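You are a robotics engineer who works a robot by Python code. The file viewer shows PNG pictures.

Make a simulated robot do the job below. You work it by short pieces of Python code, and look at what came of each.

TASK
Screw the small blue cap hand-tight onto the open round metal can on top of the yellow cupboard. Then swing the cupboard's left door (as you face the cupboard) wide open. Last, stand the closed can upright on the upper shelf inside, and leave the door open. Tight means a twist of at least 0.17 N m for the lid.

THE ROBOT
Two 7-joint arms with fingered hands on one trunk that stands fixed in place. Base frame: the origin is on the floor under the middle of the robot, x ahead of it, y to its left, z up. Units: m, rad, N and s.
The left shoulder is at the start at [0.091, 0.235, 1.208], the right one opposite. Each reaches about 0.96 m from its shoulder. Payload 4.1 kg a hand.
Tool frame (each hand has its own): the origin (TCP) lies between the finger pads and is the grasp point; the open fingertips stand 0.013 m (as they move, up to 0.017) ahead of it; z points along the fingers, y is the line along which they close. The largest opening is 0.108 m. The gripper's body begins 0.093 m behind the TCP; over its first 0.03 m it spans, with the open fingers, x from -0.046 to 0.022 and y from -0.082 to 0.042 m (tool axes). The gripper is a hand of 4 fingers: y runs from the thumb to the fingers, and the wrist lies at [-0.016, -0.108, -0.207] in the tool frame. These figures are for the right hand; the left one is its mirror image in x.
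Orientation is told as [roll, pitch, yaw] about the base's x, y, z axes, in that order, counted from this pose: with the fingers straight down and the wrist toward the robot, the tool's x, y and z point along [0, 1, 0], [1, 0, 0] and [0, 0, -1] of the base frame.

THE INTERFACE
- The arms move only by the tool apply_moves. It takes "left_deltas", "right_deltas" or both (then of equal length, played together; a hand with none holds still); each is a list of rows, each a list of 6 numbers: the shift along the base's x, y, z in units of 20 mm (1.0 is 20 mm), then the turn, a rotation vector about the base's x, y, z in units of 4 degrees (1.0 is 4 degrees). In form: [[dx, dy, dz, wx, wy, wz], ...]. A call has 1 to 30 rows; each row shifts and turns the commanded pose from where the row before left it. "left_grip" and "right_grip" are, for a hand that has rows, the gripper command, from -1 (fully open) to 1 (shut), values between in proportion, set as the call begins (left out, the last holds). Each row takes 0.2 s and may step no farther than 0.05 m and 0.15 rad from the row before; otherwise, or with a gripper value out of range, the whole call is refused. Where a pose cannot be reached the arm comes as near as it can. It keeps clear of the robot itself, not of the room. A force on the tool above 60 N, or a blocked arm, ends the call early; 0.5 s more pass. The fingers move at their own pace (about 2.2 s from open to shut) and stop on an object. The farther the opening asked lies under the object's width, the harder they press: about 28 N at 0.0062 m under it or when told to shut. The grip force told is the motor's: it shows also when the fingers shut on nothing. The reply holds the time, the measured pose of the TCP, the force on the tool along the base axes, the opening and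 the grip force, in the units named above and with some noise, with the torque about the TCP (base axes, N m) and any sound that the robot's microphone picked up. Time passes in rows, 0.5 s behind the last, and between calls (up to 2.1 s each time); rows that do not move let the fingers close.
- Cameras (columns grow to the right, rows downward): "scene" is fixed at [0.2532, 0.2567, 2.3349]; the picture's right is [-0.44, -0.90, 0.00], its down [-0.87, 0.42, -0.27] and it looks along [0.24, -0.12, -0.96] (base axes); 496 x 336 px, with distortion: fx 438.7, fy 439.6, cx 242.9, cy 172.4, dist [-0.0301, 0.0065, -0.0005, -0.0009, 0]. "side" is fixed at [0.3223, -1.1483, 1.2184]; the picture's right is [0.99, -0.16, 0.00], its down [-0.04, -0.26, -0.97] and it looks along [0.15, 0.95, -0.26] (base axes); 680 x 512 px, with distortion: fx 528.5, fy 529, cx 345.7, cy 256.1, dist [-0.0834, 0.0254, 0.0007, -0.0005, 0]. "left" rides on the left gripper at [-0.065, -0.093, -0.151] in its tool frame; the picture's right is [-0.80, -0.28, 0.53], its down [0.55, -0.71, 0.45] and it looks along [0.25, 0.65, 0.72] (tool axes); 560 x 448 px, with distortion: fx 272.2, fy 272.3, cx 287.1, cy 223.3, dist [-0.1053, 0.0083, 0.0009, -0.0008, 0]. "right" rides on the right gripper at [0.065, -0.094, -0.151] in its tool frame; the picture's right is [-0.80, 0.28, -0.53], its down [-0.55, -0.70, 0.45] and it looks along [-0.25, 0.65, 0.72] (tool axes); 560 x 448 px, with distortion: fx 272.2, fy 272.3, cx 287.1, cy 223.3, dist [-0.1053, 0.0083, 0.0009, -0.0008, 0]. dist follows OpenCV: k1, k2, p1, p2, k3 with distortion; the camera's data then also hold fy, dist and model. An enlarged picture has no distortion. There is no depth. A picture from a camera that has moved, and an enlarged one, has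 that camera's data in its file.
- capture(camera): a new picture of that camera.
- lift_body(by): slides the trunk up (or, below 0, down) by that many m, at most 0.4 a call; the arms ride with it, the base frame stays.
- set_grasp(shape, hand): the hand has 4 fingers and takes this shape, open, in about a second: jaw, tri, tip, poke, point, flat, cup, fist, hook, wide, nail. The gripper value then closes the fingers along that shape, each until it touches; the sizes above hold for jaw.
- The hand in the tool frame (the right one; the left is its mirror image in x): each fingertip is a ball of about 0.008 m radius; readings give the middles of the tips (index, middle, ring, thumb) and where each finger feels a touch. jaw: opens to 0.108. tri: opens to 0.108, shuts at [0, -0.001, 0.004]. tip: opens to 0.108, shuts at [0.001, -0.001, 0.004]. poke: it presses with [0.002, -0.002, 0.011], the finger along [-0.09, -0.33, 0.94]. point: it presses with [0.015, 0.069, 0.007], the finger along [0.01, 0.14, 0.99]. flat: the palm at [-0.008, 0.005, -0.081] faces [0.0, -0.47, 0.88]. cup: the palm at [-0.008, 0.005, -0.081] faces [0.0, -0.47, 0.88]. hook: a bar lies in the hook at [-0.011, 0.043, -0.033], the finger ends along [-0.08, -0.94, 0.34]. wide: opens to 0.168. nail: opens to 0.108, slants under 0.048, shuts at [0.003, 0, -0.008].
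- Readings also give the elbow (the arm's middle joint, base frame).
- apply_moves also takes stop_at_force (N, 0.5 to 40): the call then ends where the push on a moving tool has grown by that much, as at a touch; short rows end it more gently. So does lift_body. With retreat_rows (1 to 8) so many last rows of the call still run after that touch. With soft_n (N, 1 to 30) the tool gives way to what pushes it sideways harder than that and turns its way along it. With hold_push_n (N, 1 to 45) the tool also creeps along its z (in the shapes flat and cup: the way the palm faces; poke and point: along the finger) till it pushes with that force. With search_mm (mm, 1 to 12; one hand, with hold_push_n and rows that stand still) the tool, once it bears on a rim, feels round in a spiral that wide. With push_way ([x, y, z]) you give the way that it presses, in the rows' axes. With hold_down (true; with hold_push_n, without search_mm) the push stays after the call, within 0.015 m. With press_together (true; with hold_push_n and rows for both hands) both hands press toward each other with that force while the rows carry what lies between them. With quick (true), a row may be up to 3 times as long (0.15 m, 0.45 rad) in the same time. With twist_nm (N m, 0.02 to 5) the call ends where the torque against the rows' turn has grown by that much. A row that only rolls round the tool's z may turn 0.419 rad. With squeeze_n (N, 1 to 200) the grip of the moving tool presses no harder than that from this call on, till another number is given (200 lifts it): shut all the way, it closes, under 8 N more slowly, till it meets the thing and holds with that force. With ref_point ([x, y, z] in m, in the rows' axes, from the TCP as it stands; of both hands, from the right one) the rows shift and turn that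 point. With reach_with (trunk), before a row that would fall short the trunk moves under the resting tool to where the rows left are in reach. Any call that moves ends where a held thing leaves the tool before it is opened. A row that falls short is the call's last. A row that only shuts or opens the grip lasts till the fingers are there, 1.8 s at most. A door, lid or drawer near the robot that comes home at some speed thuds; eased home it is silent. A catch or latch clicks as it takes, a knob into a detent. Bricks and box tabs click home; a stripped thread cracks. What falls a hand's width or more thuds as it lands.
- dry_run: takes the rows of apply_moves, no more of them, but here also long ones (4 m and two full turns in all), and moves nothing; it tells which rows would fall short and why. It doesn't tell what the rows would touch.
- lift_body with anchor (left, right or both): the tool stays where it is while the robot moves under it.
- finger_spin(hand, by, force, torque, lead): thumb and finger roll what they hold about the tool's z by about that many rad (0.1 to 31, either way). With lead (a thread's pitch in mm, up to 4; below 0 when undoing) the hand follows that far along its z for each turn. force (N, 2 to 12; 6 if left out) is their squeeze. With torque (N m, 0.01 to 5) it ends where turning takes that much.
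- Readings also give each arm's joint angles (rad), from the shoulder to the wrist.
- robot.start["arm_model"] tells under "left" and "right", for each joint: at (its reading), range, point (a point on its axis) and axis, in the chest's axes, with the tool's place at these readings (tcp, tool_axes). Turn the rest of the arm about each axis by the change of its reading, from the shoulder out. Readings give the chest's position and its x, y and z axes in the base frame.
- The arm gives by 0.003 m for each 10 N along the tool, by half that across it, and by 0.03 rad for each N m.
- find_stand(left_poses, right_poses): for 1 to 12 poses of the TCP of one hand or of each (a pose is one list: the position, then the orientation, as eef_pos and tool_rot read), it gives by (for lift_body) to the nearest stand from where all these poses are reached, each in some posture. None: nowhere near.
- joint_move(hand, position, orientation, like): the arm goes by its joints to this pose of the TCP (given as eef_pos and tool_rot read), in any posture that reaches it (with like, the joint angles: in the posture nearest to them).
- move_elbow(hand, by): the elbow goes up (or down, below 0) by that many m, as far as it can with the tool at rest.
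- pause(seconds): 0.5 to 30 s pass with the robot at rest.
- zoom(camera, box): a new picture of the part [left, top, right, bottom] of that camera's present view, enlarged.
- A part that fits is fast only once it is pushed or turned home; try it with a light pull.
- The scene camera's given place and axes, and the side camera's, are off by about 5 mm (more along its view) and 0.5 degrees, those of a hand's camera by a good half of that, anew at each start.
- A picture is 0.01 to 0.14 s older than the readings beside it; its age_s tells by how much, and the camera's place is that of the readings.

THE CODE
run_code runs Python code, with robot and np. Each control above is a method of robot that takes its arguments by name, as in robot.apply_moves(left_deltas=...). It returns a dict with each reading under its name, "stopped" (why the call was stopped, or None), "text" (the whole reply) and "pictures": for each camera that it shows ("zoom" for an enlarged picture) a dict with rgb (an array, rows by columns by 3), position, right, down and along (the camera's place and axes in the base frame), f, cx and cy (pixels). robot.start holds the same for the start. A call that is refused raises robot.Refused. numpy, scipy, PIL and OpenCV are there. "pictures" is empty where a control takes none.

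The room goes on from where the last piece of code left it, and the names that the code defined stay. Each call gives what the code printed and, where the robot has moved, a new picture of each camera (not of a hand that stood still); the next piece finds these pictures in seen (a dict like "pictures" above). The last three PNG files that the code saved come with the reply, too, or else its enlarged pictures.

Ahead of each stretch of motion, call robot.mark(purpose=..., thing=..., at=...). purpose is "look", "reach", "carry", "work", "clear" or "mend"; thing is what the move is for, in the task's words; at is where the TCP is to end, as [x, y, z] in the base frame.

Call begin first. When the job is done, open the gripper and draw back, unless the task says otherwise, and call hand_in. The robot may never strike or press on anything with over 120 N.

Request:
begin()

```text
The code runs in /workdir/runs/start0.
time_s: 0.0
left_eef_pos: [0.5033, 0.3117, 1.2566]
left_tool_rot: [0.001, 0.001, 0.0]
left_force: [-0.5, 0.2, 0.1]
left_wrist_torque: [0.01, 0.0, 0.0]
left_opening: 0.1075
left_grip_force: 0.1
left_shape: jaw
left_fingertips: [[-0.0092, 0.0606, 0.0037], [0.0096, 0.0618, 0.0039], [0.0281, 0.0621, -0.0004], [0.0071, -0.0614, 0.0025]]
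left_joint angles: [1.26, 1.456, -0.41, 1.922, -1.62, 1.763, -2.393]
left_elbow: [0.2593, 0.5743, 1.2869]
right_eef_pos: [0.554, -0.1292, 1.2685]
right_tool_rot: [-0.001, 0.002, -0.002]
right_force: [0.6, 0.3, 0.4]
right_wrist_torque: [0.0, -0.01, 0.0]
right_opening: 0.1078
right_grip_force: 0.0
right_shape: jaw
right_fingertips: [[0.0086, 0.0607, 0.004], [-0.0106, 0.0619, 0.0035], [-0.0281, 0.062, -0.0002], [-0.0069, -0.0617, 0.0023]]
right_joint angles: [1.667, 1.018, -0.766, 1.796, -1.766, 1.847, -2.077]
right_elbow: [0.3906, -0.4433, 1.3353]
trunk travel left (down, up): [-0.7, 0.24]
chest position: [0.0044, 0.0005, 1.1923]
chest axes: [[1.0, 0.0004, -0.0038], [-0.0004, 1.0, -0.0008], [0.0038, 0.0008, 1.0]]
at 0 s; pictures: scene, right, left, side
```

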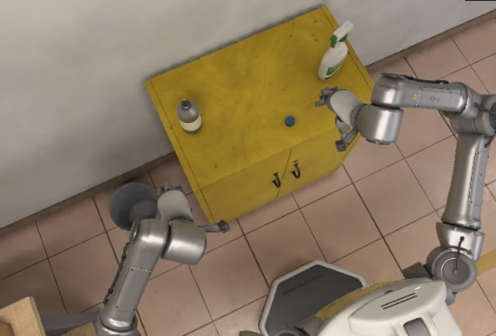

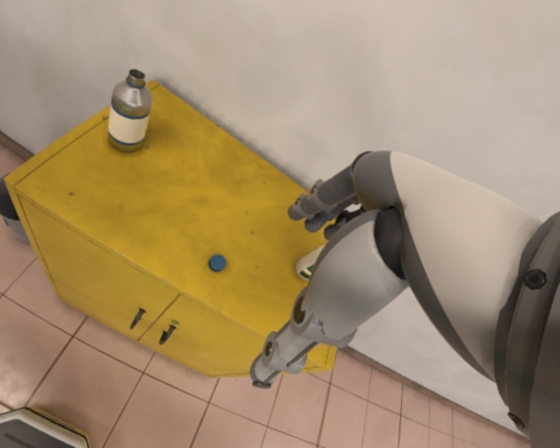

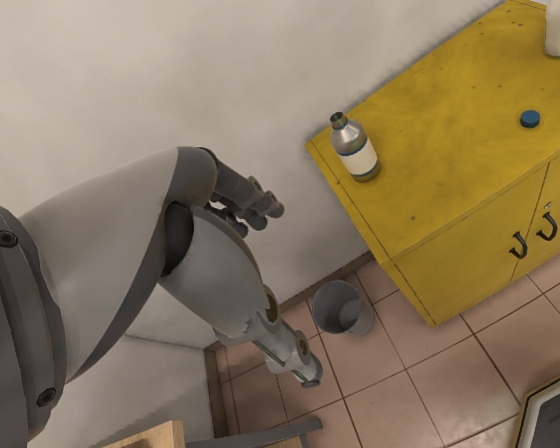

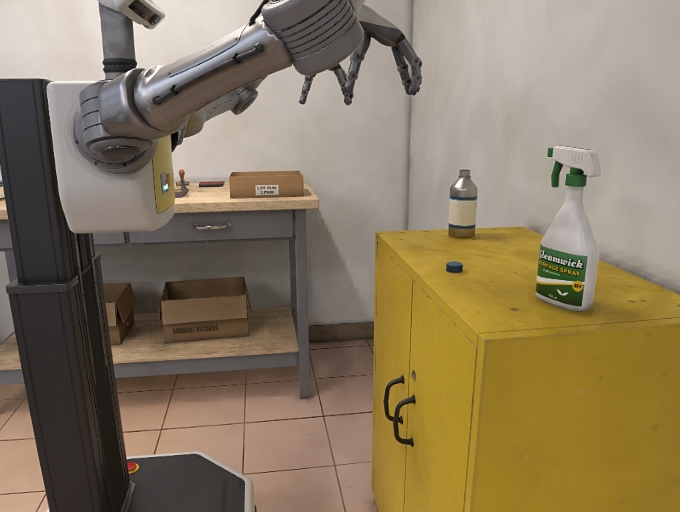

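```python
import json
print(robot.start.keys())
for k,v in robot.start.items():
    if k not in ('pictures','text'):
        print(k, v)
for c,p in robot.start['pictures'].items():
    print(c, {k:(v if k!='rgb' else v.shape) for k,v in p.items()})
```

```text
dict_keys(['stopped', 'text', 'time_s', 'left_eef_pos', 'left_tool_rot', 'left_force', 'left_wrist_torque', 'left_opening', 'left_grip_force', 'left_shape', 'left_fingertips', 'left_joint angles', 'left_elbow', 'right_eef_pos', 'right_tool_rot', 'right_force', 'right_wrist_torque', 'right_opening', 'right_grip_force', 'right_shape', 'right_fingertips', 'right_joint angles', 'right_elbow', 'trunk travel left (down, up)', 'chest position', 'chest axes', 'pictures', 'arm_model'])
stopped None
time_s 0.0
left_eef_pos [0.5033, 0.3117, 1.2566]
left_tool_rot [0.001, 0.001, 0.0]
left_force [-0.5, 0.2, 0.1]
left_wrist_torque [0.01, 0.0, 0.0]
left_opening 0.1075
left_grip_force 0.1
left_shape jaw
left_fingertips [[-0.0092, 0.0606, 0.0037], [0.0096, 0.0618, 0.0039], [0.0281, 0.0621, -0.0004], [0.0071, -0.0614, 0.0025]]
left_joint angles [1.26, 1.456, -0.41, 1.922, -1.62, 1.763, -2.393]
left_elbow [0.2593, 0.5743, 1.2869]
right_eef_pos [0.554, -0.1292, 1.2685]
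right_tool_rot [-0.001, 0.002, -0.002]
right_force [0.6, 0.3, 0.4]
right_wrist_torque [0.0, -0.01, 0.0]
right_opening 0.1078
right_grip_force 0.0
right_shape jaw
right_fingertips [[0.0086, 0.0607, 0.004], [-0.0106, 0.0619, 0.0035], [-0.0281, 0.062, -0.0002], [-0.0069, -0.0617, 0.0023]]
right_joint angles [1.667, 1.018, -0.766, 1.796, -1.766, 1.847, -2.077]
right_elbow [0.3906, -0.4433, 1.3353]
trunk travel left (down, up) [-0.7, 0.24]
chest position [0.0044, 0.0005, 1.1923]
chest axes [[1.0, 0.0004, -0.0038], [-0.0004, 1.0, -0.0008], [0.0038, 0.0008, 1.0]]
arm_model {'left': {'at': [1.2596, 1.4563, -0.41015, 1.92196, -1.62001, 1.76226, -2.39267], 'range': [[-1.15192, 2.96706], [-0.40143, 2.56563], [-2.56563, 2.56563], [0.03491, 2.51327], [-2.86234, 2.86234], [-2.00713, 2.00713], [-3.00197, 3.00197]], 'point': [[0.0655, 0.1647, 0.0007], [0.0861, 0.2339, 0.0152], [0.1301, 0.3385, 0.033], [0.2525, 0.5706, 0.096], [0.3187, 0.5228, 0.17], [0.3858, 0.3249, 0.2747], [0.4192, 0.325, 0.231]], 'axis': [[0.0011, -0.9551, -0.2962], [0.3028, -0.282, 0.9104], [-0.3829, -0.9108, -0.1548], [0.6796, -0.1642, -0.715], [-0.4558, 0.6691, -0.587], [0.5406, 0.732, 0.4146], [-0.6074, -0.0014, 0.7944]], 'slides': [False, False, False, False, False, False, False], 'tcp': [0.4955, 0.309, 0.0685], 'tool_axes': [[-0.0005, 1.0, 0.0014], [1.0, 0.0004, 0.007], [0.007, 0.0014, -1.0]]}, 'right': {'at': [1.66731, 1.017, -0.76707, 1.79594, -1.76627, 1.84621, -2.07729], 'range': [[-1.15192, 2.96706], [-0.40143, 2.56563], [-2.56563, 2.56563], [0.03491, 2.51327], [-2.86234, 2.86234], [-2.00713, 2.00713], [-3.00197, 3.00197]], 'point': [[0.0655, -0.1666, 0.0004], [0.087, -0.2331, 0.0232], [0.1731, -0.3028, 0.0538], [0.386, -0.4425, 0.1432], [0.4334, -0.3672, 0.2083], [0.4342, -0.1468, 0.286], [0.4676, -0.1467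, 0.2423]], 'axis': [[-0.0011, -0.9556, 0.2948], [0.1, -0.2934, -0.9507], [0.7492, -0.6066, 0.266], [-0.5408, -0.3284, 0.7744], [0.2055, 0.8412, 0.5002], [-0.6951, 0.4852, -0.5305], [0.6071, 0.0009, -0.7946]], 'slides': [False, False, False, False, False, False, False], 'tcp': [0.5438, -0.1304, 0.0797], 'tool_axes': [[-0.0004, 1.0, 0.0008], [1.0, 0.0004, 0.0066], [0.0066, 0.0008, -1.0]]}}
scene {'position': array([0.2532, 0.2567, 2.3349]), 'right': array([-0.4364, -0.8997,  0.    ]), 'down': array([-0.8664,  0.4202, -0.2699]), 'along': array([ 0.2429, -0.1178, -0.9629]), 'f': 438.7, 'cx': 242.9, 'cy': 172.4, 'fy': 439.6, 'dist': array([-0.0301,  0.0065, -0.0005, -0.0009,  0.    ]), 'model': 'radial', 'age_s': 0.048, 'rgb': (336, 496, 3)}
right {'position': array([ 0.4597, -0.0637,  1.4176]), 'right': array([ 0.2837, -0.7965,  0.534 ]), 'down': array([-0.7044, -0.5509, -0.4475]), 'along': array([ 0.6506, -0.2492, -0.7174]), 'f': 272.2, 'cx': 287.1, 'cy': 223.3, 'fy': 272.3, 'dist': array([-0.1053,  0.0083,  0.0009, -0.0008,  0.    ]), 'model': 'radial', 'age_s': 0.018, 'rgb': (448, 560, 3)}
left {'position': array([0.4129, 0.2464, 1.4084]), 'right': array([-0.2828, -0.7979, -0.5323]), 'down': array([-0.7063,  0.5487, -0.4473]), 'along': array([ 0.649 ,  0.2495, -0.7187]), 'f': 272.2, 'cx': 287.1, 'cy': 223.3, 'fy': 272.3, 'dist': array([-0.1053,  0.0083,  0.0009, -0.0008,  0.    ]), 'model': 'radial', 'age_s': 0.038, 'rgb': (448, 560, 3)}
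side {'position': array([ 0.3223, -1.1483,  1.2184]), 'right': array([ 0.9872, -0.1593,  0.    ]), 'down': array([-0.0416, -0.2578, -0.9653]), 'along': array([ 0.1537,  0.953 , -0.2612]), 'f': 528.5, 'cx': 345.7, 'cy': 256.1, 'fy': 529.0, 'dist': array([-0.0834,  0.0254,  0.0007, -0.0005,  0.    ]), 'model': 'radial', 'age_s': 0.031, 'rgb': (512, 680, 3)}
at 0 s; pictures: none, as the robot has not moved
```

```python
from PIL import Image
import cv2
Z={}
def zoom(name,cam,box,save=True):
    r=robot.zoom(camera=cam,box=box)
    p=r['pictures']['zoom']
    Z[name]=p
    if save: Image.fromarray(p['rgb']).save(name+'.png')
    print(name,{k:(v if k!='rgb' else v.shape) for k,v in p.items()})
    return p
zoom('s_can','side',[415,160,515,245])
zoom('s_cap','side',[400,230,510,310])
zoom('s_handle','side',[350,350,470,460])
```

```text
s_can {'position': array([ 0.3223, -1.1483,  1.2184]), 'right': array([ 0.9872, -0.1593,  0.    ]), 'down': array([-0.0416, -0.2578, -0.9653]), 'along': array([ 0.1537,  0.953 , -0.2612]), 'f': 3150.1, 'cx': -377.5, 'cy': 579.3, 'age_s': 0.031, 'rgb': (513, 680, 3)}
s_cap {'position': array([ 0.3223, -1.1483,  1.2184]), 'right': array([ 0.9872, -0.1593,  0.    ]), 'down': array([-0.0416, -0.2578, -0.9653]), 'along': array([ 0.1537,  0.953 , -0.2612]), 'f': 3223.0, 'cx': -331.4, 'cy': 171.2, 'age_s': 0.031, 'rgb': (513, 680, 3)}
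s_handle {'position': array([ 0.3223, -1.1483,  1.2184]), 'right': array([ 0.9872, -0.1593,  0.    ]), 'down': array([-0.0416, -0.2578, -0.9653]), 'along': array([ 0.1537,  0.953 , -0.2612]), 'f': 2400.9, 'cx': 43.0, 'cy': -427.3, 'age_s': 0.031, 'rgb': (513, 680, 3)}
at 0 s; pictures: s_can.png, s_cap.png, s_handle.png
```

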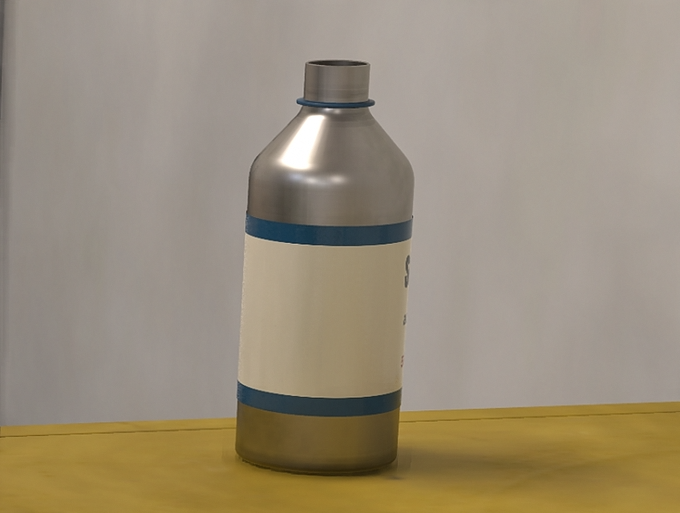

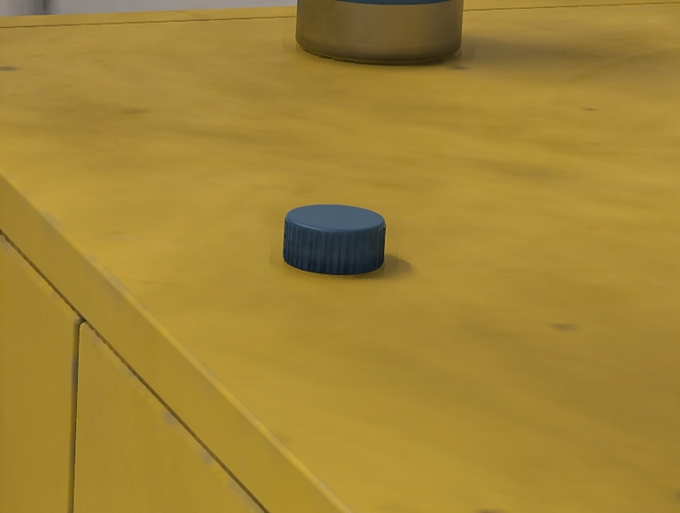

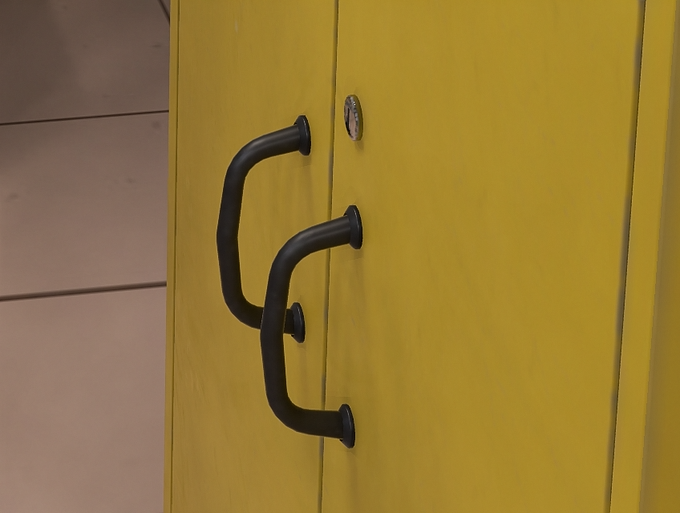

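```python
zoom('c_can','scene',[150,85,230,145])
zoom('c_cap','scene',[250,95,330,155])
zoom('c_handle','scene',[245,140,325,200])
```

```text
c_can {'position': array([0.2532, 0.2567, 2.3349]), 'right': array([-0.4364, -0.8997,  0.    ]), 'down': array([-0.8664,  0.4202, -0.2699]), 'along': array([ 0.2429, -0.1178, -0.9629]), 'f': 2417.9, 'cx': 539.9, 'cy': 481.4, 'age_s': 0.048, 'rgb': (331, 496, 3)}
c_cap {'position': array([0.2532, 0.2567, 2.3349]), 'right': array([-0.4364, -0.8997,  0.    ]), 'down': array([-0.8664,  0.4202, -0.2699]), 'along': array([ 0.2429, -0.1178, -0.9629]), 'f': 2417.9, 'cx': -12.4, 'cy': 426.5, 'age_s': 0.048, 'rgb': (331, 496, 3)}
c_handle {'position': array([0.2532, 0.2567, 2.3349]), 'right': array([-0.4364, -0.8997,  0.    ]), 'down': array([-0.8664,  0.4202, -0.2699]), 'along': array([ 0.2429, -0.1178, -0.9629]), 'f': 2417.9, 'cx': 15.5, 'cy': 178.3, 'age_s': 0.048, 'rgb': (331, 496, 3)}
at 0 s; pictures: c_can.png, c_cap.png, c_handle.png
```

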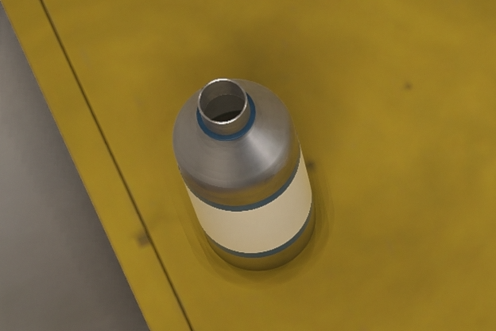

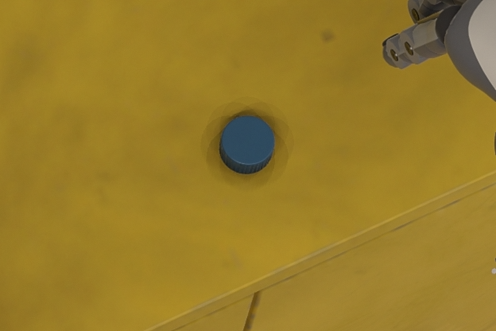

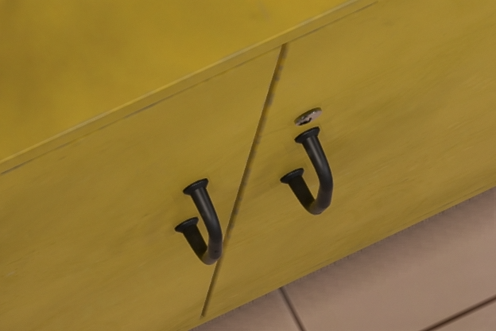

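```python
zoom('l_can','left',[305,100,405,190])
zoom('l_cap','left',[470,85,560,160])
zoom('l_handle','left',[465,190,560,270])
```

```text
l_can {'position': array([0.4129, 0.2464, 1.4084]), 'right': array([-0.2828, -0.7979, -0.5323]), 'down': array([-0.7063,  0.5487, -0.4473]), 'along': array([ 0.649 ,  0.2495, -0.7187]), 'f': 1265.0, 'cx': -49.3, 'cy': 600.6, 'age_s': 0.038, 'rgb': (445, 560, 3)}
l_cap {'position': array([0.4129, 0.2464, 1.4084]), 'right': array([-0.2828, -0.7979, -0.5323]), 'down': array([-0.7063,  0.5487, -0.4473]), 'along': array([ 0.649 ,  0.2495, -0.7187]), 'f': 1137.7, 'cx': -813.3, 'cy': 711.9, 'age_s': 0.038, 'rgb': (445, 560, 3)}
l_handle {'position': array([0.4129, 0.2464, 1.4084]), 'right': array([-0.2828, -0.7979, -0.5323]), 'down': array([-0.7063,  0.5487, -0.4473]), 'along': array([ 0.649 ,  0.2495, -0.7187]), 'f': 1201.6, 'cx': -826.6, 'cy': 190.2, 'age_s': 0.038, 'rgb': (445, 560, 3)}
at 0 s; pictures: l_can.png, l_cap.png, l_handle.png
```

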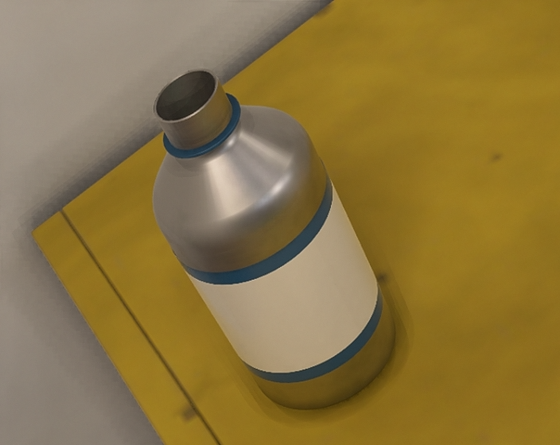

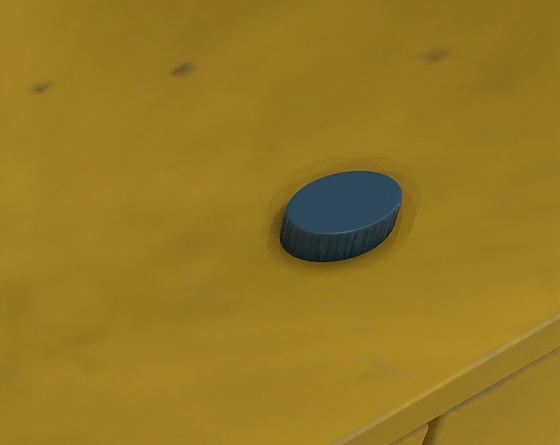

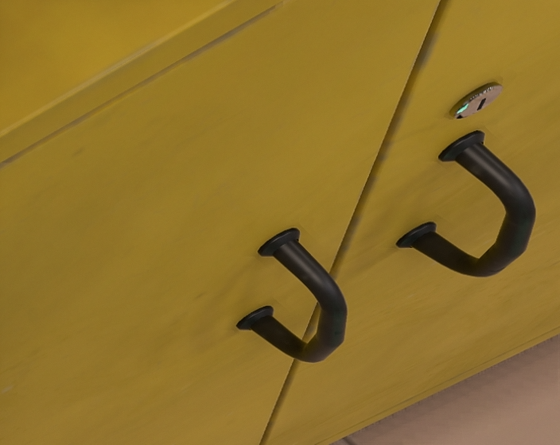

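```python
zoom('r_can','right',[75,62,190,158])
zoom('r_cap','right',[170,225,265,300])
zoom('r_handle','right',[110,285,205,360])
```

```text
r_can {'position': array([ 0.4597, -0.0637,  1.4176]), 'right': array([ 0.2837, -0.7965,  0.534 ]), 'down': array([-0.7044, -0.5509, -0.4475]), 'along': array([ 0.6506, -0.2492, -0.7174]), 'f': 1043.2, 'cx': 929.1, 'cy': 700.6, 'age_s': 0.018, 'rgb': (445, 560, 3)}
r_cap {'position': array([ 0.4597, -0.0637,  1.4176]), 'right': array([ 0.2837, -0.7965,  0.534 ]), 'down': array([-0.7044, -0.5509, -0.4475]), 'along': array([ 0.6506, -0.2492, -0.7174]), 'f': 1551.3, 'cx': 686.0, 'cy': -6.5, 'age_s': 0.018, 'rgb': (445, 560, 3)}
r_handle {'position': array([ 0.4597, -0.0637,  1.4176]), 'right': array([ 0.2837, -0.7965,  0.534 ]), 'down': array([-0.7044, -0.5509, -0.4475]), 'along': array([ 0.6506, -0.2492, -0.7174]), 'f': 1408.4, 'cx': 990.6, 'cy': -321.2, 'age_s': 0.018, 'rgb': (445, 560, 3)}
at 0 s; pictures: r_can.png, r_cap.png, r_handle.png
```

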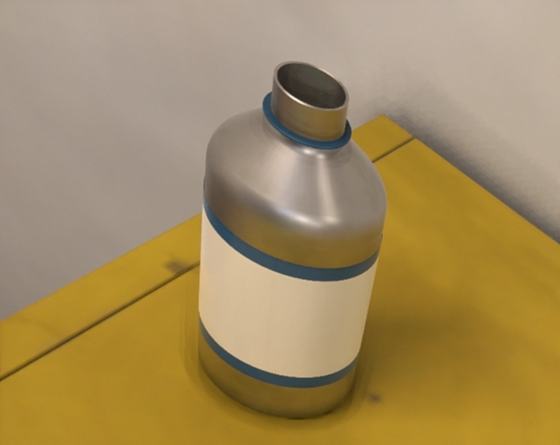

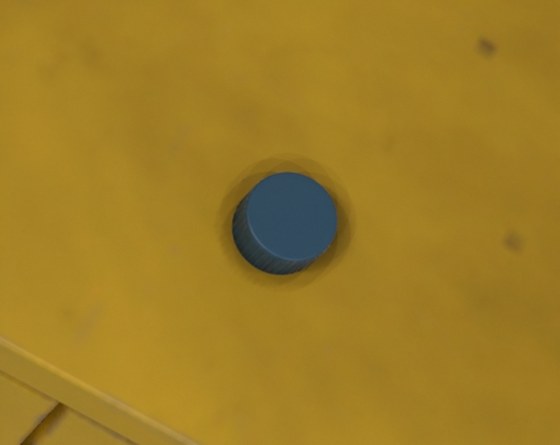

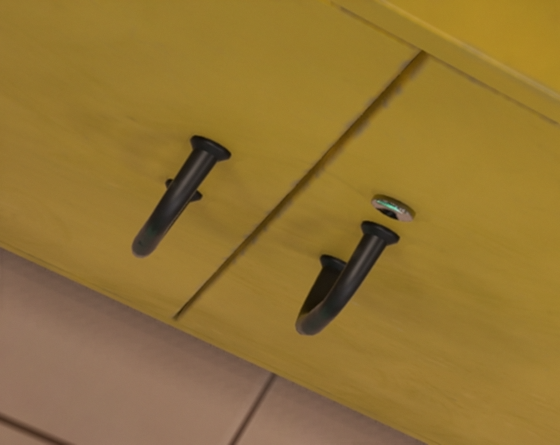

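```python
S={c:p for c,p in robot.start['pictures'].items()}
def ray(p,uv):
    u,v=uv
    fx=p['f']; fy=p.get('fy',fx)
    if 'dist' in p and p['dist'] is not None:
        K=np.array([[fx,0,p['cx']],[0,fy,p['cy']],[0,0,1.]])
        x,y=cv2.undistortPointsIter(np.array([[[u,v]]],float),K,np.array(p['dist'],float),None,None,(3,100,1e-9))[0,0]
    else:
        x=(u-p['cx'])/fx; y=(v-p['cy'])/fy
    d=x*np.array(p['right'])+y*np.array(p['down'])+np.array(p['along'])
    return np.array(p['position'],float), d/np.linalg.norm(d)
def proj(p,X):
    X=np.asarray(X,float); d=X-np.array(p['position'])
    x=d@p['right']; y=d@p['down']; z=d@p['along']
    x=x/z; y=y/z
    if 'dist' in p and p['dist'] is not None:
        k1,k2,p1,p2,k3=p['dist']; r2=x*x+y*y
        rad=1+k1*r2+k2*r2*r2+k3*r2**3
        x,y=x*rad+2*p1*x*y+p2*(r2+2*x*x), y*rad+p1*(r2+2*y*y)+2*p2*x*y
    return np.stack([p['cx']+p['f']*x, p['cy']+p.get('fy',p['f'])*y],-1)
def tri(obs,w=None):
    A=np.zeros((3,3)); b=np.zeros(3); R=[]
    for i,(p,uv) in enumerate(obs):
        o,d=ray(p,uv); M=np.eye(3)-np.outer(d,d); ww=1 if w is None else w[i]
        A+=ww*M; b+=ww*M@o; R.append((o,d,M))
    X=np.linalg.solve(A,b)
    return X.round(4), [round(float(np.linalg.norm(M@(X-o)))*1000,1) for o,d,M in R]
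def onz(p,uv,z):
    o,d=ray(p,uv); return (o+d*(z-o[2])/d[2]).round(4)
def onx(p,uv,x):
    o,d=ray(p,uv); return (o+d*(x-o[0])/d[0]).round(4)
mouth=[(Z['s_can'],(337.5,63.5)),(Z['c_can'],(222.5,101)),(Z['l_can'],(186,96)),(Z['r_can'],(311.5,85))]
print('mouth',tri(mouth), tri(mouth[2:]))
cap=[(Z['s_cap'],(335,218)),(Z['c_cap'],(247,140)),(Z['l_cap'],(344,202)),(Z['r_cap'],(291,216))]
print('cap',tri(cap), tri(cap[2:]))
h=[(Z['s_handle'],(305,135)),(Z['c_handle'],(195,186)),(Z['l_handle'],(279,241)),(Z['r_handle'],(211,147))]
print('Lh top',tri(h), tri(h[2:]))
h=[(Z['s_handle'],(299,322)),(Z['c_handle'],(186,224)),(Z['l_handle'],(254,318)),(Z['r_handle'],(184,189))]
print('Lh bot',tri(h), tri(h[2:]))
h=[(Z['s_handle'],(355,227)),(Z['c_handle'],(307,134)),(Z['l_handle'],(462,145)),(Z['r_handle'],(381,233))]
print('Rh top',tri(h), tri(h[2:]))
h=[(Z['s_handle'],(349,426)),(Z['c_handle'],(292,175)),(Z['l_handle'],(416,234)),(Z['r_handle'],(336,264))]
print('Rh bot',tri(h), tri(h[2:]))
h=[(Z['s_cap'],(80,320)),(Z['c_cap'],(258,292)),(Z['l_cap'],(435,420)),(Z['r_cap'],(61,403))]
print('gap top',tri(h), tri(h[2:]))
h=[(Z['c_handle'],(202,317)),(Z['r_handle'],(176,318))]
print('gap bot',tri(h))
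h=[(Z['l_can'],(32,233)),(Z['r_can'],(384,114))]
print('back left corner',tri(h))
for c in S:
    Image.fromarray(S[c]['rgb']).resize((S[c]['rgb'].shape[1]*2,S[c]['rgb'].shape[0]*2),Image.LANCZOS).save('S_'+c+'.png')
```

```text
mouth (array([0.8539, 0.1766, 1.0794]), [3.5, 10.9, 11.9, 0.4]) (array([0.8684, 0.1845, 1.0723]), [3.7, 3.7])
cap (array([ 0.7186, -0.1357,  0.9154]), [1.9, 14.3, 11.4, 4.1]) (array([ 0.7273, -0.1326,  0.9106]), [3.5, 3.5])
Lh top (array([ 0.6362, -0.0604,  0.6127]), [1.0, 15.6, 12.1, 4.1]) (array([ 0.6452, -0.0571,  0.602 ]), [3.4, 3.4])
Lh bot (array([ 0.636 , -0.0603,  0.5028]), [0.8, 16.5, 12.8, 4.2]) (array([ 0.6461, -0.0573,  0.4867]), [3.4, 3.4])
Rh top (array([ 0.6359, -0.1532,  0.6126]), [1.2, 16.1, 12.4, 4.2]) (array([ 0.6451, -0.1511,  0.6019]), [3.6, 3.6])
Rh bot (array([ 0.636 , -0.153 ,  0.5027]), [0.6, 17.5, 12.7, 4.8]) (array([ 0.6449, -0.1498,  0.4926]), [3.6, 3.6])
gap top (array([ 0.6381, -0.1058,  0.8727]), [1.4, 15.3, 11.3, 5.0]) (array([ 0.6458, -0.1018,  0.8689]), [3.0, 3.0])
gap bot (array([ 0.6207, -0.1056,  0.1496]), [11.2, 11.2])
back left corner (array([1.105 , 0.2781, 0.8878]), [4.0, 4.0])
at 0 s; pictures: S_right.png, S_left.png, S_side.png
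```

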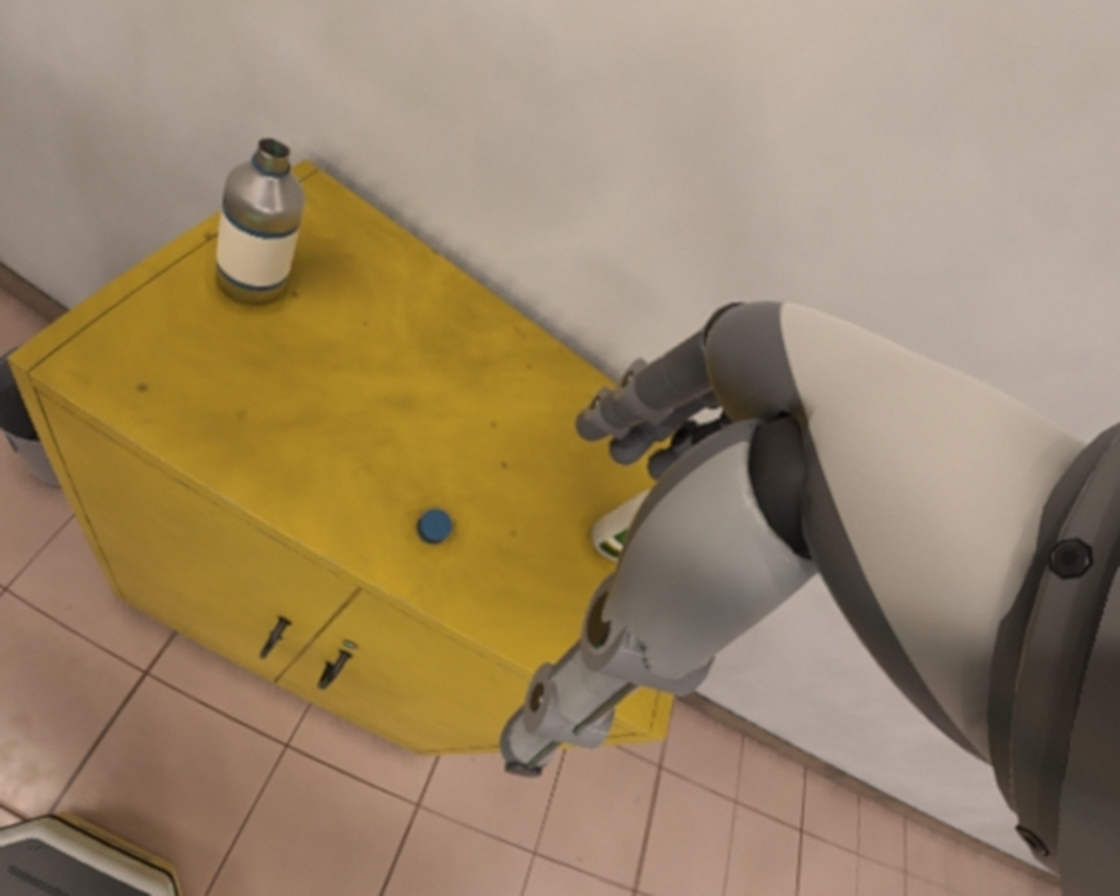

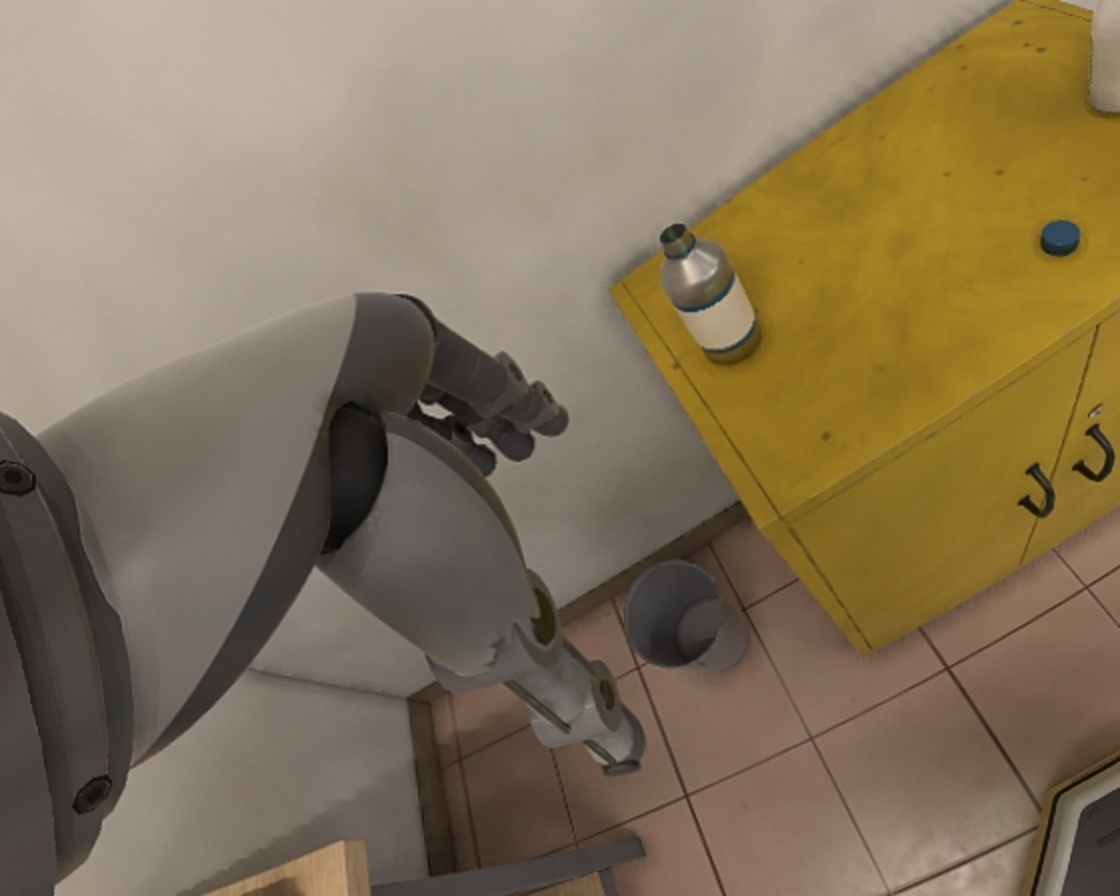

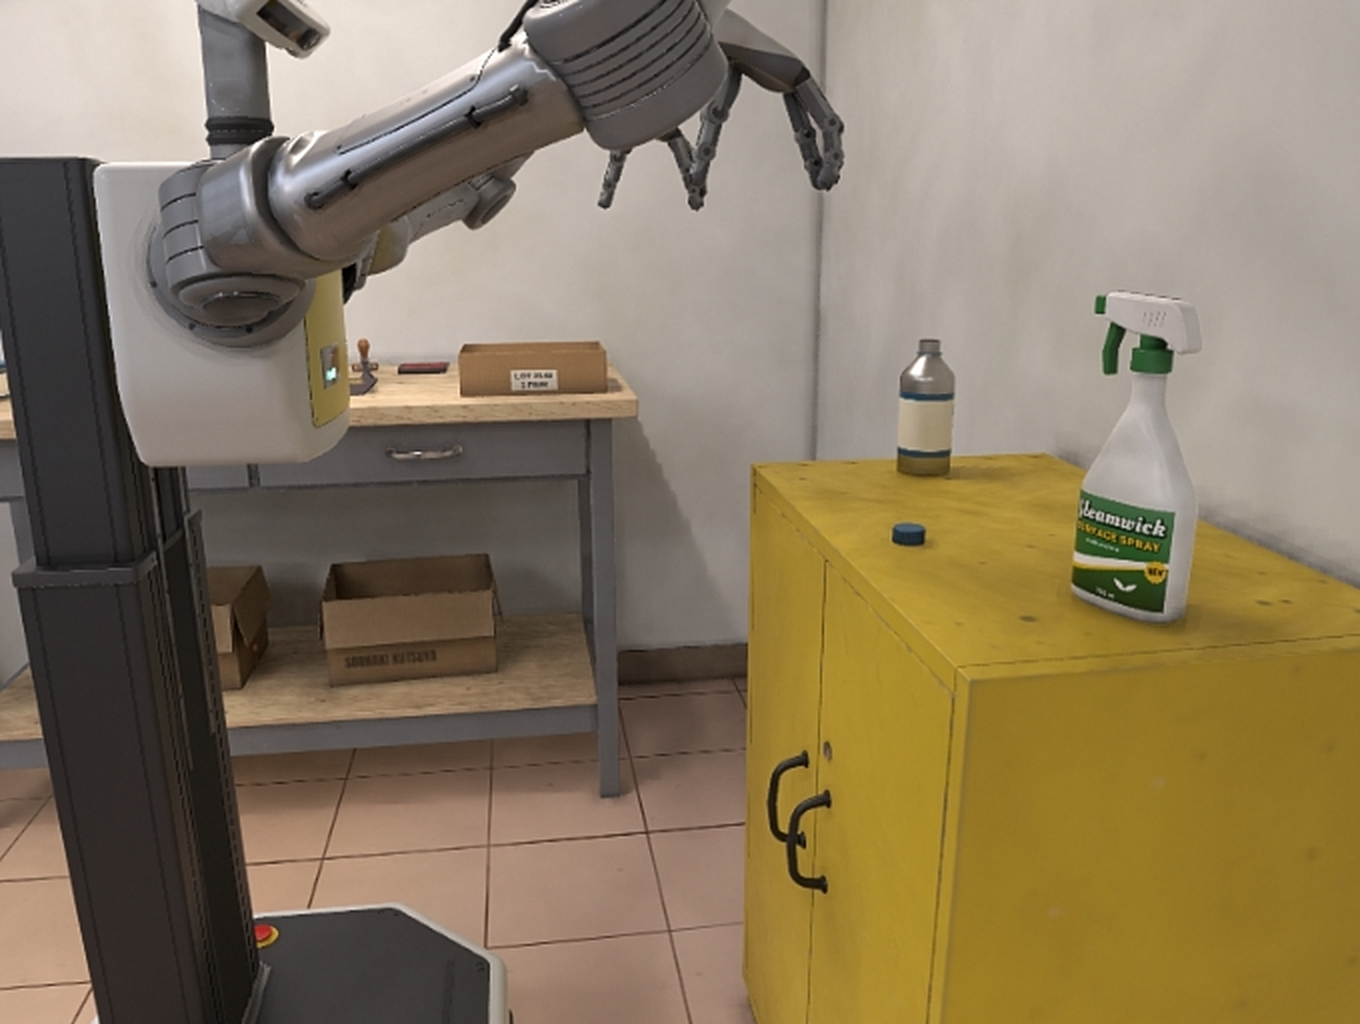

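```python
def mosaic(names,fn,cols=2):
    ims=[Z[n]['rgb'] for n in names]
    H=max(i.shape[0] for i in ims); W=max(i.shape[1] for i in ims)
    rows=(len(ims)+cols-1)//cols
    M=np.zeros((rows*H,cols*W,3),np.uint8)
    for k,i in enumerate(ims):
        M[(k//cols)*H:(k//cols)*H+i.shape[0],(k%cols)*W:(k%cols)*W+i.shape[1]]=i
    Image.fromarray(M).save(fn)
zoom('s_fing','side',[290,20,430,125])
zoom('c_rfing','scene',[300,80,390,160])
zoom('c_lfing','scene',[150,175,240,245])
```

```text
s_fing {'position': array([ 0.3223, -1.1483,  1.2184]), 'right': array([ 0.9872, -0.1593,  0.    ]), 'down': array([-0.0416, -0.2578, -0.9653]), 'along': array([ 0.1537,  0.953 , -0.2612]), 'f': 2494.1, 'cx': 270.6, 'cy': 1134.8, 'age_s': 0.031, 'rgb': (513, 680, 3)}
c_rfing {'position': array([0.2532, 0.2567, 2.3349]), 'right': array([-0.4364, -0.8997,  0.    ]), 'down': array([-0.8664,  0.4202, -0.2699]), 'along': array([ 0.2429, -0.1178, -0.9629]), 'f': 1807.8, 'cx': -174.7, 'cy': 381.6, 'age_s': 0.048, 'rgb': (331, 496, 3)}
c_lfing {'position': array([0.2532, 0.2567, 2.3349]), 'right': array([-0.4364, -0.8997,  0.    ]), 'down': array([-0.8664,  0.4202, -0.2699]), 'along': array([ 0.2429, -0.1178, -0.9629]), 'f': 2071.3, 'cx': 474.4, 'cy': -12.3, 'age_s': 0.048, 'rgb': (331, 496, 3)}
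at 0 s; pictures: s_fing.png, c_rfing.png, c_lfing.png
```

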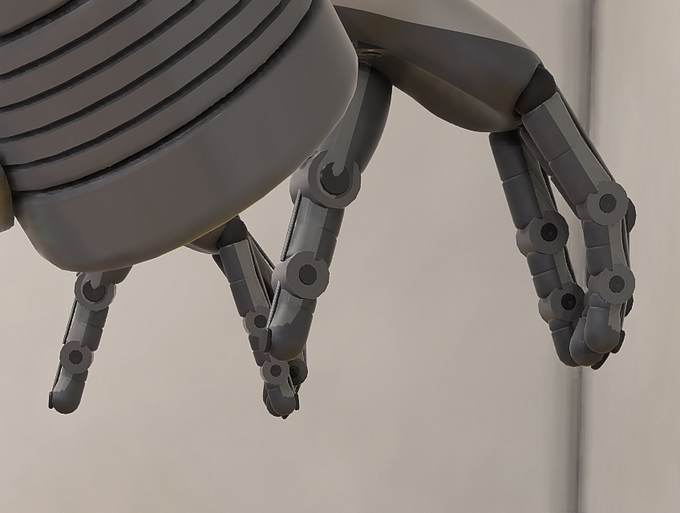

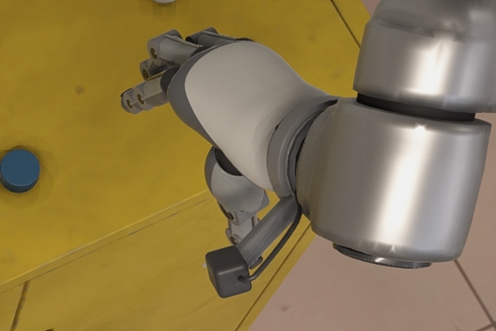

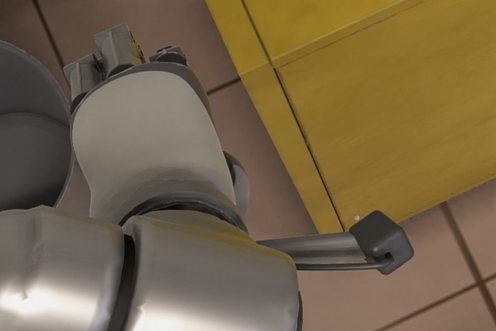

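```python
zoom('l_fing','left',[210,170,310,250])
zoom('r_fing','right',[270,170,370,250])
zoom('c_all','scene',[135,0,385,235])
```

```text
l_fing {'position': array([0.4129, 0.2464, 1.4084]), 'right': array([-0.2828, -0.7979, -0.5323]), 'down': array([-0.7063,  0.5487, -0.4473]), 'along': array([ 0.649 ,  0.2495, -0.7187]), 'f': 1497.8, 'cx': 431.5, 'cy': 297.1, 'age_s': 0.038, 'rgb': (445, 560, 3)}
r_fing {'position': array([ 0.4597, -0.0637,  1.4176]), 'right': array([ 0.2837, -0.7965,  0.534 ]), 'down': array([-0.7044, -0.5509, -0.4475]), 'along': array([ 0.6506, -0.2492, -0.7174]), 'f': 1495.8, 'cx': 95.7, 'cy': 297.2, 'age_s': 0.018, 'rgb': (445, 560, 3)}
c_all {'position': array([0.2532, 0.2567, 2.3349]), 'right': array([-0.4364, -0.8997,  0.    ]), 'down': array([-0.8664,  0.4202, -0.2699]), 'along': array([ 0.2429, -0.1178, -0.9629]), 'f': 614.5, 'cx': 223.4, 'cy': 242.7, 'age_s': 0.048, 'rgb': (331, 496, 3)}
at 0 s; pictures: l_fing.png, r_fing.png, c_all.png
```

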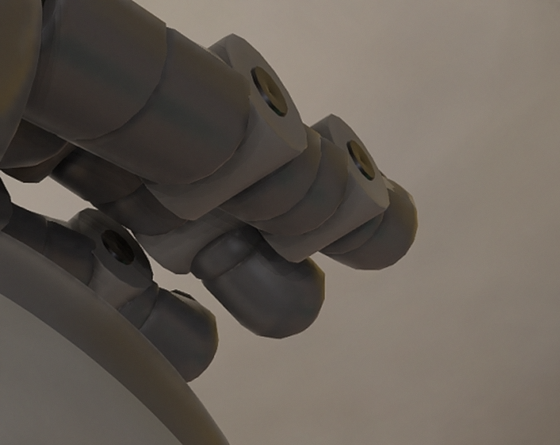

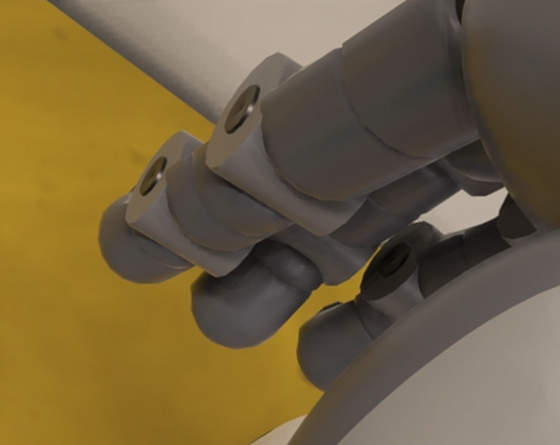

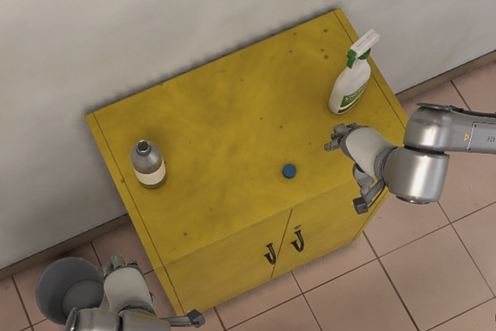

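```python
from scipy.spatial.transform import Rotation as Rot
R0=np.array([[0,1,0],[1,0,0],[0,0,-1.]]).T  # columns: tool axes in base
def Rtool(rpy): return Rot.from_euler('xyz',rpy).as_matrix()@R0
def rpy_of(R): return Rot.from_matrix(R@R0.T).as_euler('xyz')
def tips(r,h):
    R=Rtool(r[h+'_tool_rot']); return np.array(r[h+'_eef_pos'])+np.array(r[h+'_fingertips'])@R.T
st=robot.start
for n,h in [('l_fing','left'),('r_fing','right'),('s_fing','left'),('s_fing','right'),('c_rfing','right'),('c_lfing','left')]:
    print(n,h,proj(Z[n],tips(st,h)).round(1).tolist())
print(proj(S['left'],tips(st,'left')),proj(S['right'],tips(st,'right')))
print('cam in scene', proj(Z['c_rfing'],S['right']['position']), proj(Z['c_lfing'],S['left']['position']))
r=robot.capture(camera='left'); print({k:v for k,v in r.items() if k!='pictures'}); print({k:v for k,v in r['pictures']['left'].items() if k!='rgb'})
zoom('l_thumb','left',[275,335,345,395])
zoom('r_thumb','right',[230,340,300,400])
```

```text
l_fing left [[400.3, 255.1], [301.6, 318.5], [191.4, 370.2], [595.0, 1191.7]]
r_fing right [[146.0, 236.0], [248.2, 299.3], [349.9, 350.4], [-45.7, 1153.4]]
s_fing left [[283.7, 397.0], [280.3, 398.2], [275.7, 391.2], [65.6, 394.4]]
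s_fing right [[578.5, 342.8], [594.7, 339.3], [607.9, 327.2], [287.3, 333.5]]
c_rfing right [[107.9, 97.4], [133.4, 83.6], [158.2, 70.1], [222.4, 248.0]]
c_lfing left [[145.1, 66.1], [112.0, 79.2], [78.5, 91.6], [209.1, 283.9]]
[[281.43637334 215.66275508]
 [263.50114781 227.18278673]
 [243.57959804 236.55522381]
 [315.64128424 380.04242944]] [[296.25643776 212.16757924]
 [314.82253512 223.68716433]
 [333.20060942 232.96178617]
 [262.15396559 374.05364903]]
cam in scene [194.14438476 258.80950688] [340.12629496 226.28861   ]
{'stopped': None, 'text': 'taken', 'taken': ''}
{'position': array([0.4129, 0.2464, 1.4084]), 'right': array([-0.2828, -0.7979, -0.5323]), 'down': array([-0.7063,  0.5487, -0.4473]), 'along': array([ 0.649 ,  0.2495, -0.7187]), 'f': 272.2, 'cx': 287.1, 'cy': 223.3, 'fy': 272.3, 'dist': array([-0.1053,  0.0083,  0.0009, -0.0008,  0.    ]), 'model': 'radial', 'age_s': 0.038}
l_thumb {'position': array([0.4129, 0.2464, 1.4084]), 'right': array([-0.2828, -0.7979, -0.5323]), 'down': array([-0.7063,  0.5487, -0.4473]), 'along': array([ 0.649 ,  0.2495, -0.7187]), 'f': 1817.5, 'cx': 118.3, 'cy': -758.6, 'age_s': 0.038, 'rgb': (445, 560, 3)}
r_thumb {'position': array([ 0.4597, -0.0637,  1.4176]), 'right': array([ 0.2837, -0.7965,  0.534 ]), 'down': array([-0.7044, -0.5509, -0.4475]), 'along': array([ 0.6506, -0.2492, -0.7174]), 'f': 1811.6, 'cx': 434.5, 'cy': -791.9, 'age_s': 0.018, 'rgb': (445, 560, 3)}
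at 0 s; pictures: l_thumb.png, r_thumb.png
```

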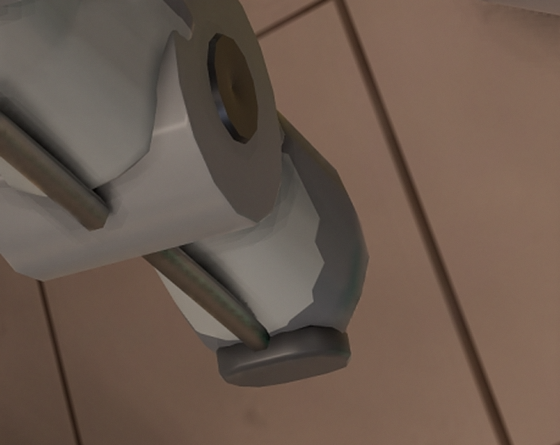

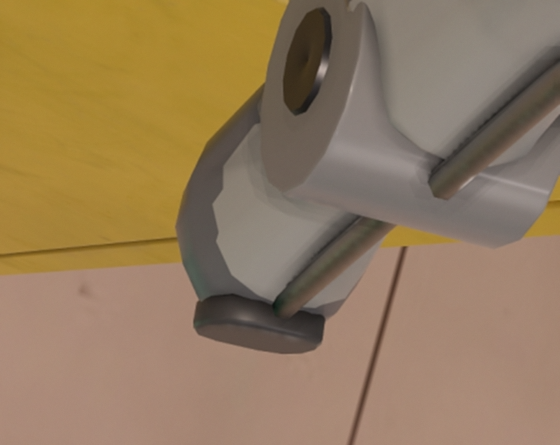

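```python
zoom('s_flc','side',[365,220,465,295],False)
zoom('s_frc','side',[440,295,540,370],False)
zoom('s_blc','side',[480,200,580,275],False)
zoom('c_blc','scene',[130,60,210,114],False)
zoom('c_brc','scene',[290,0,370,54],False)
zoom('l_flc','left',[360,205,450,280],False)
zoom('r_flc','right',[0,155,90,230],False)
zoom('l_floor','left',[400,290,490,365],False)
zoom('r_brc','right',[290,325,380,400],False)
mosaic(['s_flc','s_frc','s_blc'],'m1.png'); mosaic(['c_blc','c_brc'],'m2.png'); mosaic(['l_flc','r_flc','l_floor','r_brc'],'m3.png')
```

```text
s_flc {'position': array([ 0.3223, -1.1483,  1.2184]), 'right': array([ 0.9872, -0.1593,  0.    ]), 'down': array([-0.0416, -0.2578, -0.9653]), 'along': array([ 0.1537,  0.953 , -0.2612]), 'f': 3570.4, 'cx': -130.4, 'cy': 247.2, 'age_s': 0.031, 'rgb': (513, 680, 3)}
s_frc {'position': array([ 0.3223, -1.1483,  1.2184]), 'right': array([ 0.9872, -0.1593,  0.    ]), 'down': array([-0.0416, -0.2578, -0.9653]), 'along': array([ 0.1537,  0.953 , -0.2612]), 'f': 3501.5, 'cx': -627.0, 'cy': -255.2, 'age_s': 0.031, 'rgb': (513, 680, 3)}
s_blc {'position': array([ 0.3223, -1.1483,  1.2184]), 'right': array([ 0.9872, -0.1593,  0.    ]), 'down': array([-0.0416, -0.2578, -0.9653]), 'along': array([ 0.1537,  0.953 , -0.2612]), 'f': 3475.3, 'cx': -888.4, 'cy': 381.4, 'age_s': 0.031, 'rgb': (513, 680, 3)}
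c_blc {'position': array([0.2532, 0.2567, 2.3349]), 'right': array([-0.4364, -0.8997,  0.    ]), 'down': array([-0.8664,  0.4202, -0.2699]), 'along': array([ 0.2429, -0.1178, -0.9629]), 'f': 2679.5, 'cx': 694.1, 'cy': 686.7, 'age_s': 0.048, 'rgb': (331, 496, 3)}
c_brc {'position': array([0.2532, 0.2567, 2.3349]), 'right': array([-0.4364, -0.8997,  0.    ]), 'down': array([-0.8664,  0.4202, -0.2699]), 'along': array([ 0.2429, -0.1178, -0.9629]), 'f': 2646.8, 'cx': -281.2, 'cy': 1044.9, 'age_s': 0.048, 'rgb': (331, 496, 3)}
l_flc {'position': array([0.4129, 0.2464, 1.4084]), 'right': array([-0.2828, -0.7979, -0.5323]), 'down': array([-0.7063,  0.5487, -0.4473]), 'along': array([ 0.649 ,  0.2495, -0.7187]), 'f': 1545.9, 'cx': -413.8, 'cy': 108.8, 'age_s': 0.038, 'rgb': (445, 560, 3)}
r_flc {'position': array([ 0.4597, -0.0637,  1.4176]), 'right': array([ 0.2837, -0.7965,  0.534 ]), 'down': array([-0.7044, -0.5509, -0.4475]), 'along': array([ 0.6506, -0.2492, -0.7174]), 'f': 1200.6, 'cx': 1482.3, 'cy': 384.0, 'age_s': 0.018, 'rgb': (445, 560, 3)}
l_floor {'position': array([0.4129, 0.2464, 1.4084]), 'right': array([-0.2828, -0.7979, -0.5323]), 'down': array([-0.7063,  0.5487, -0.4473]), 'along': array([ 0.649 ,  0.2495, -0.7187]), 'f': 1368.2, 'cx': -578.0, 'cy': -343.7, 'age_s': 0.038, 'rgb': (445, 560, 3)}
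r_brc {'position': array([ 0.4597, -0.0637,  1.4176]), 'right': array([ 0.2837, -0.7965,  0.534 ]), 'down': array([-0.7044, -0.5509, -0.4475]), 'along': array([ 0.6506, -0.2492, -0.7174]), 'f': 1430.1, 'cx': 12.0, 'cy': -541.6, 'age_s': 0.018, 'rgb': (445, 560, 3)}
at 0 s; pictures: m1.png, m2.png, m3.png
```

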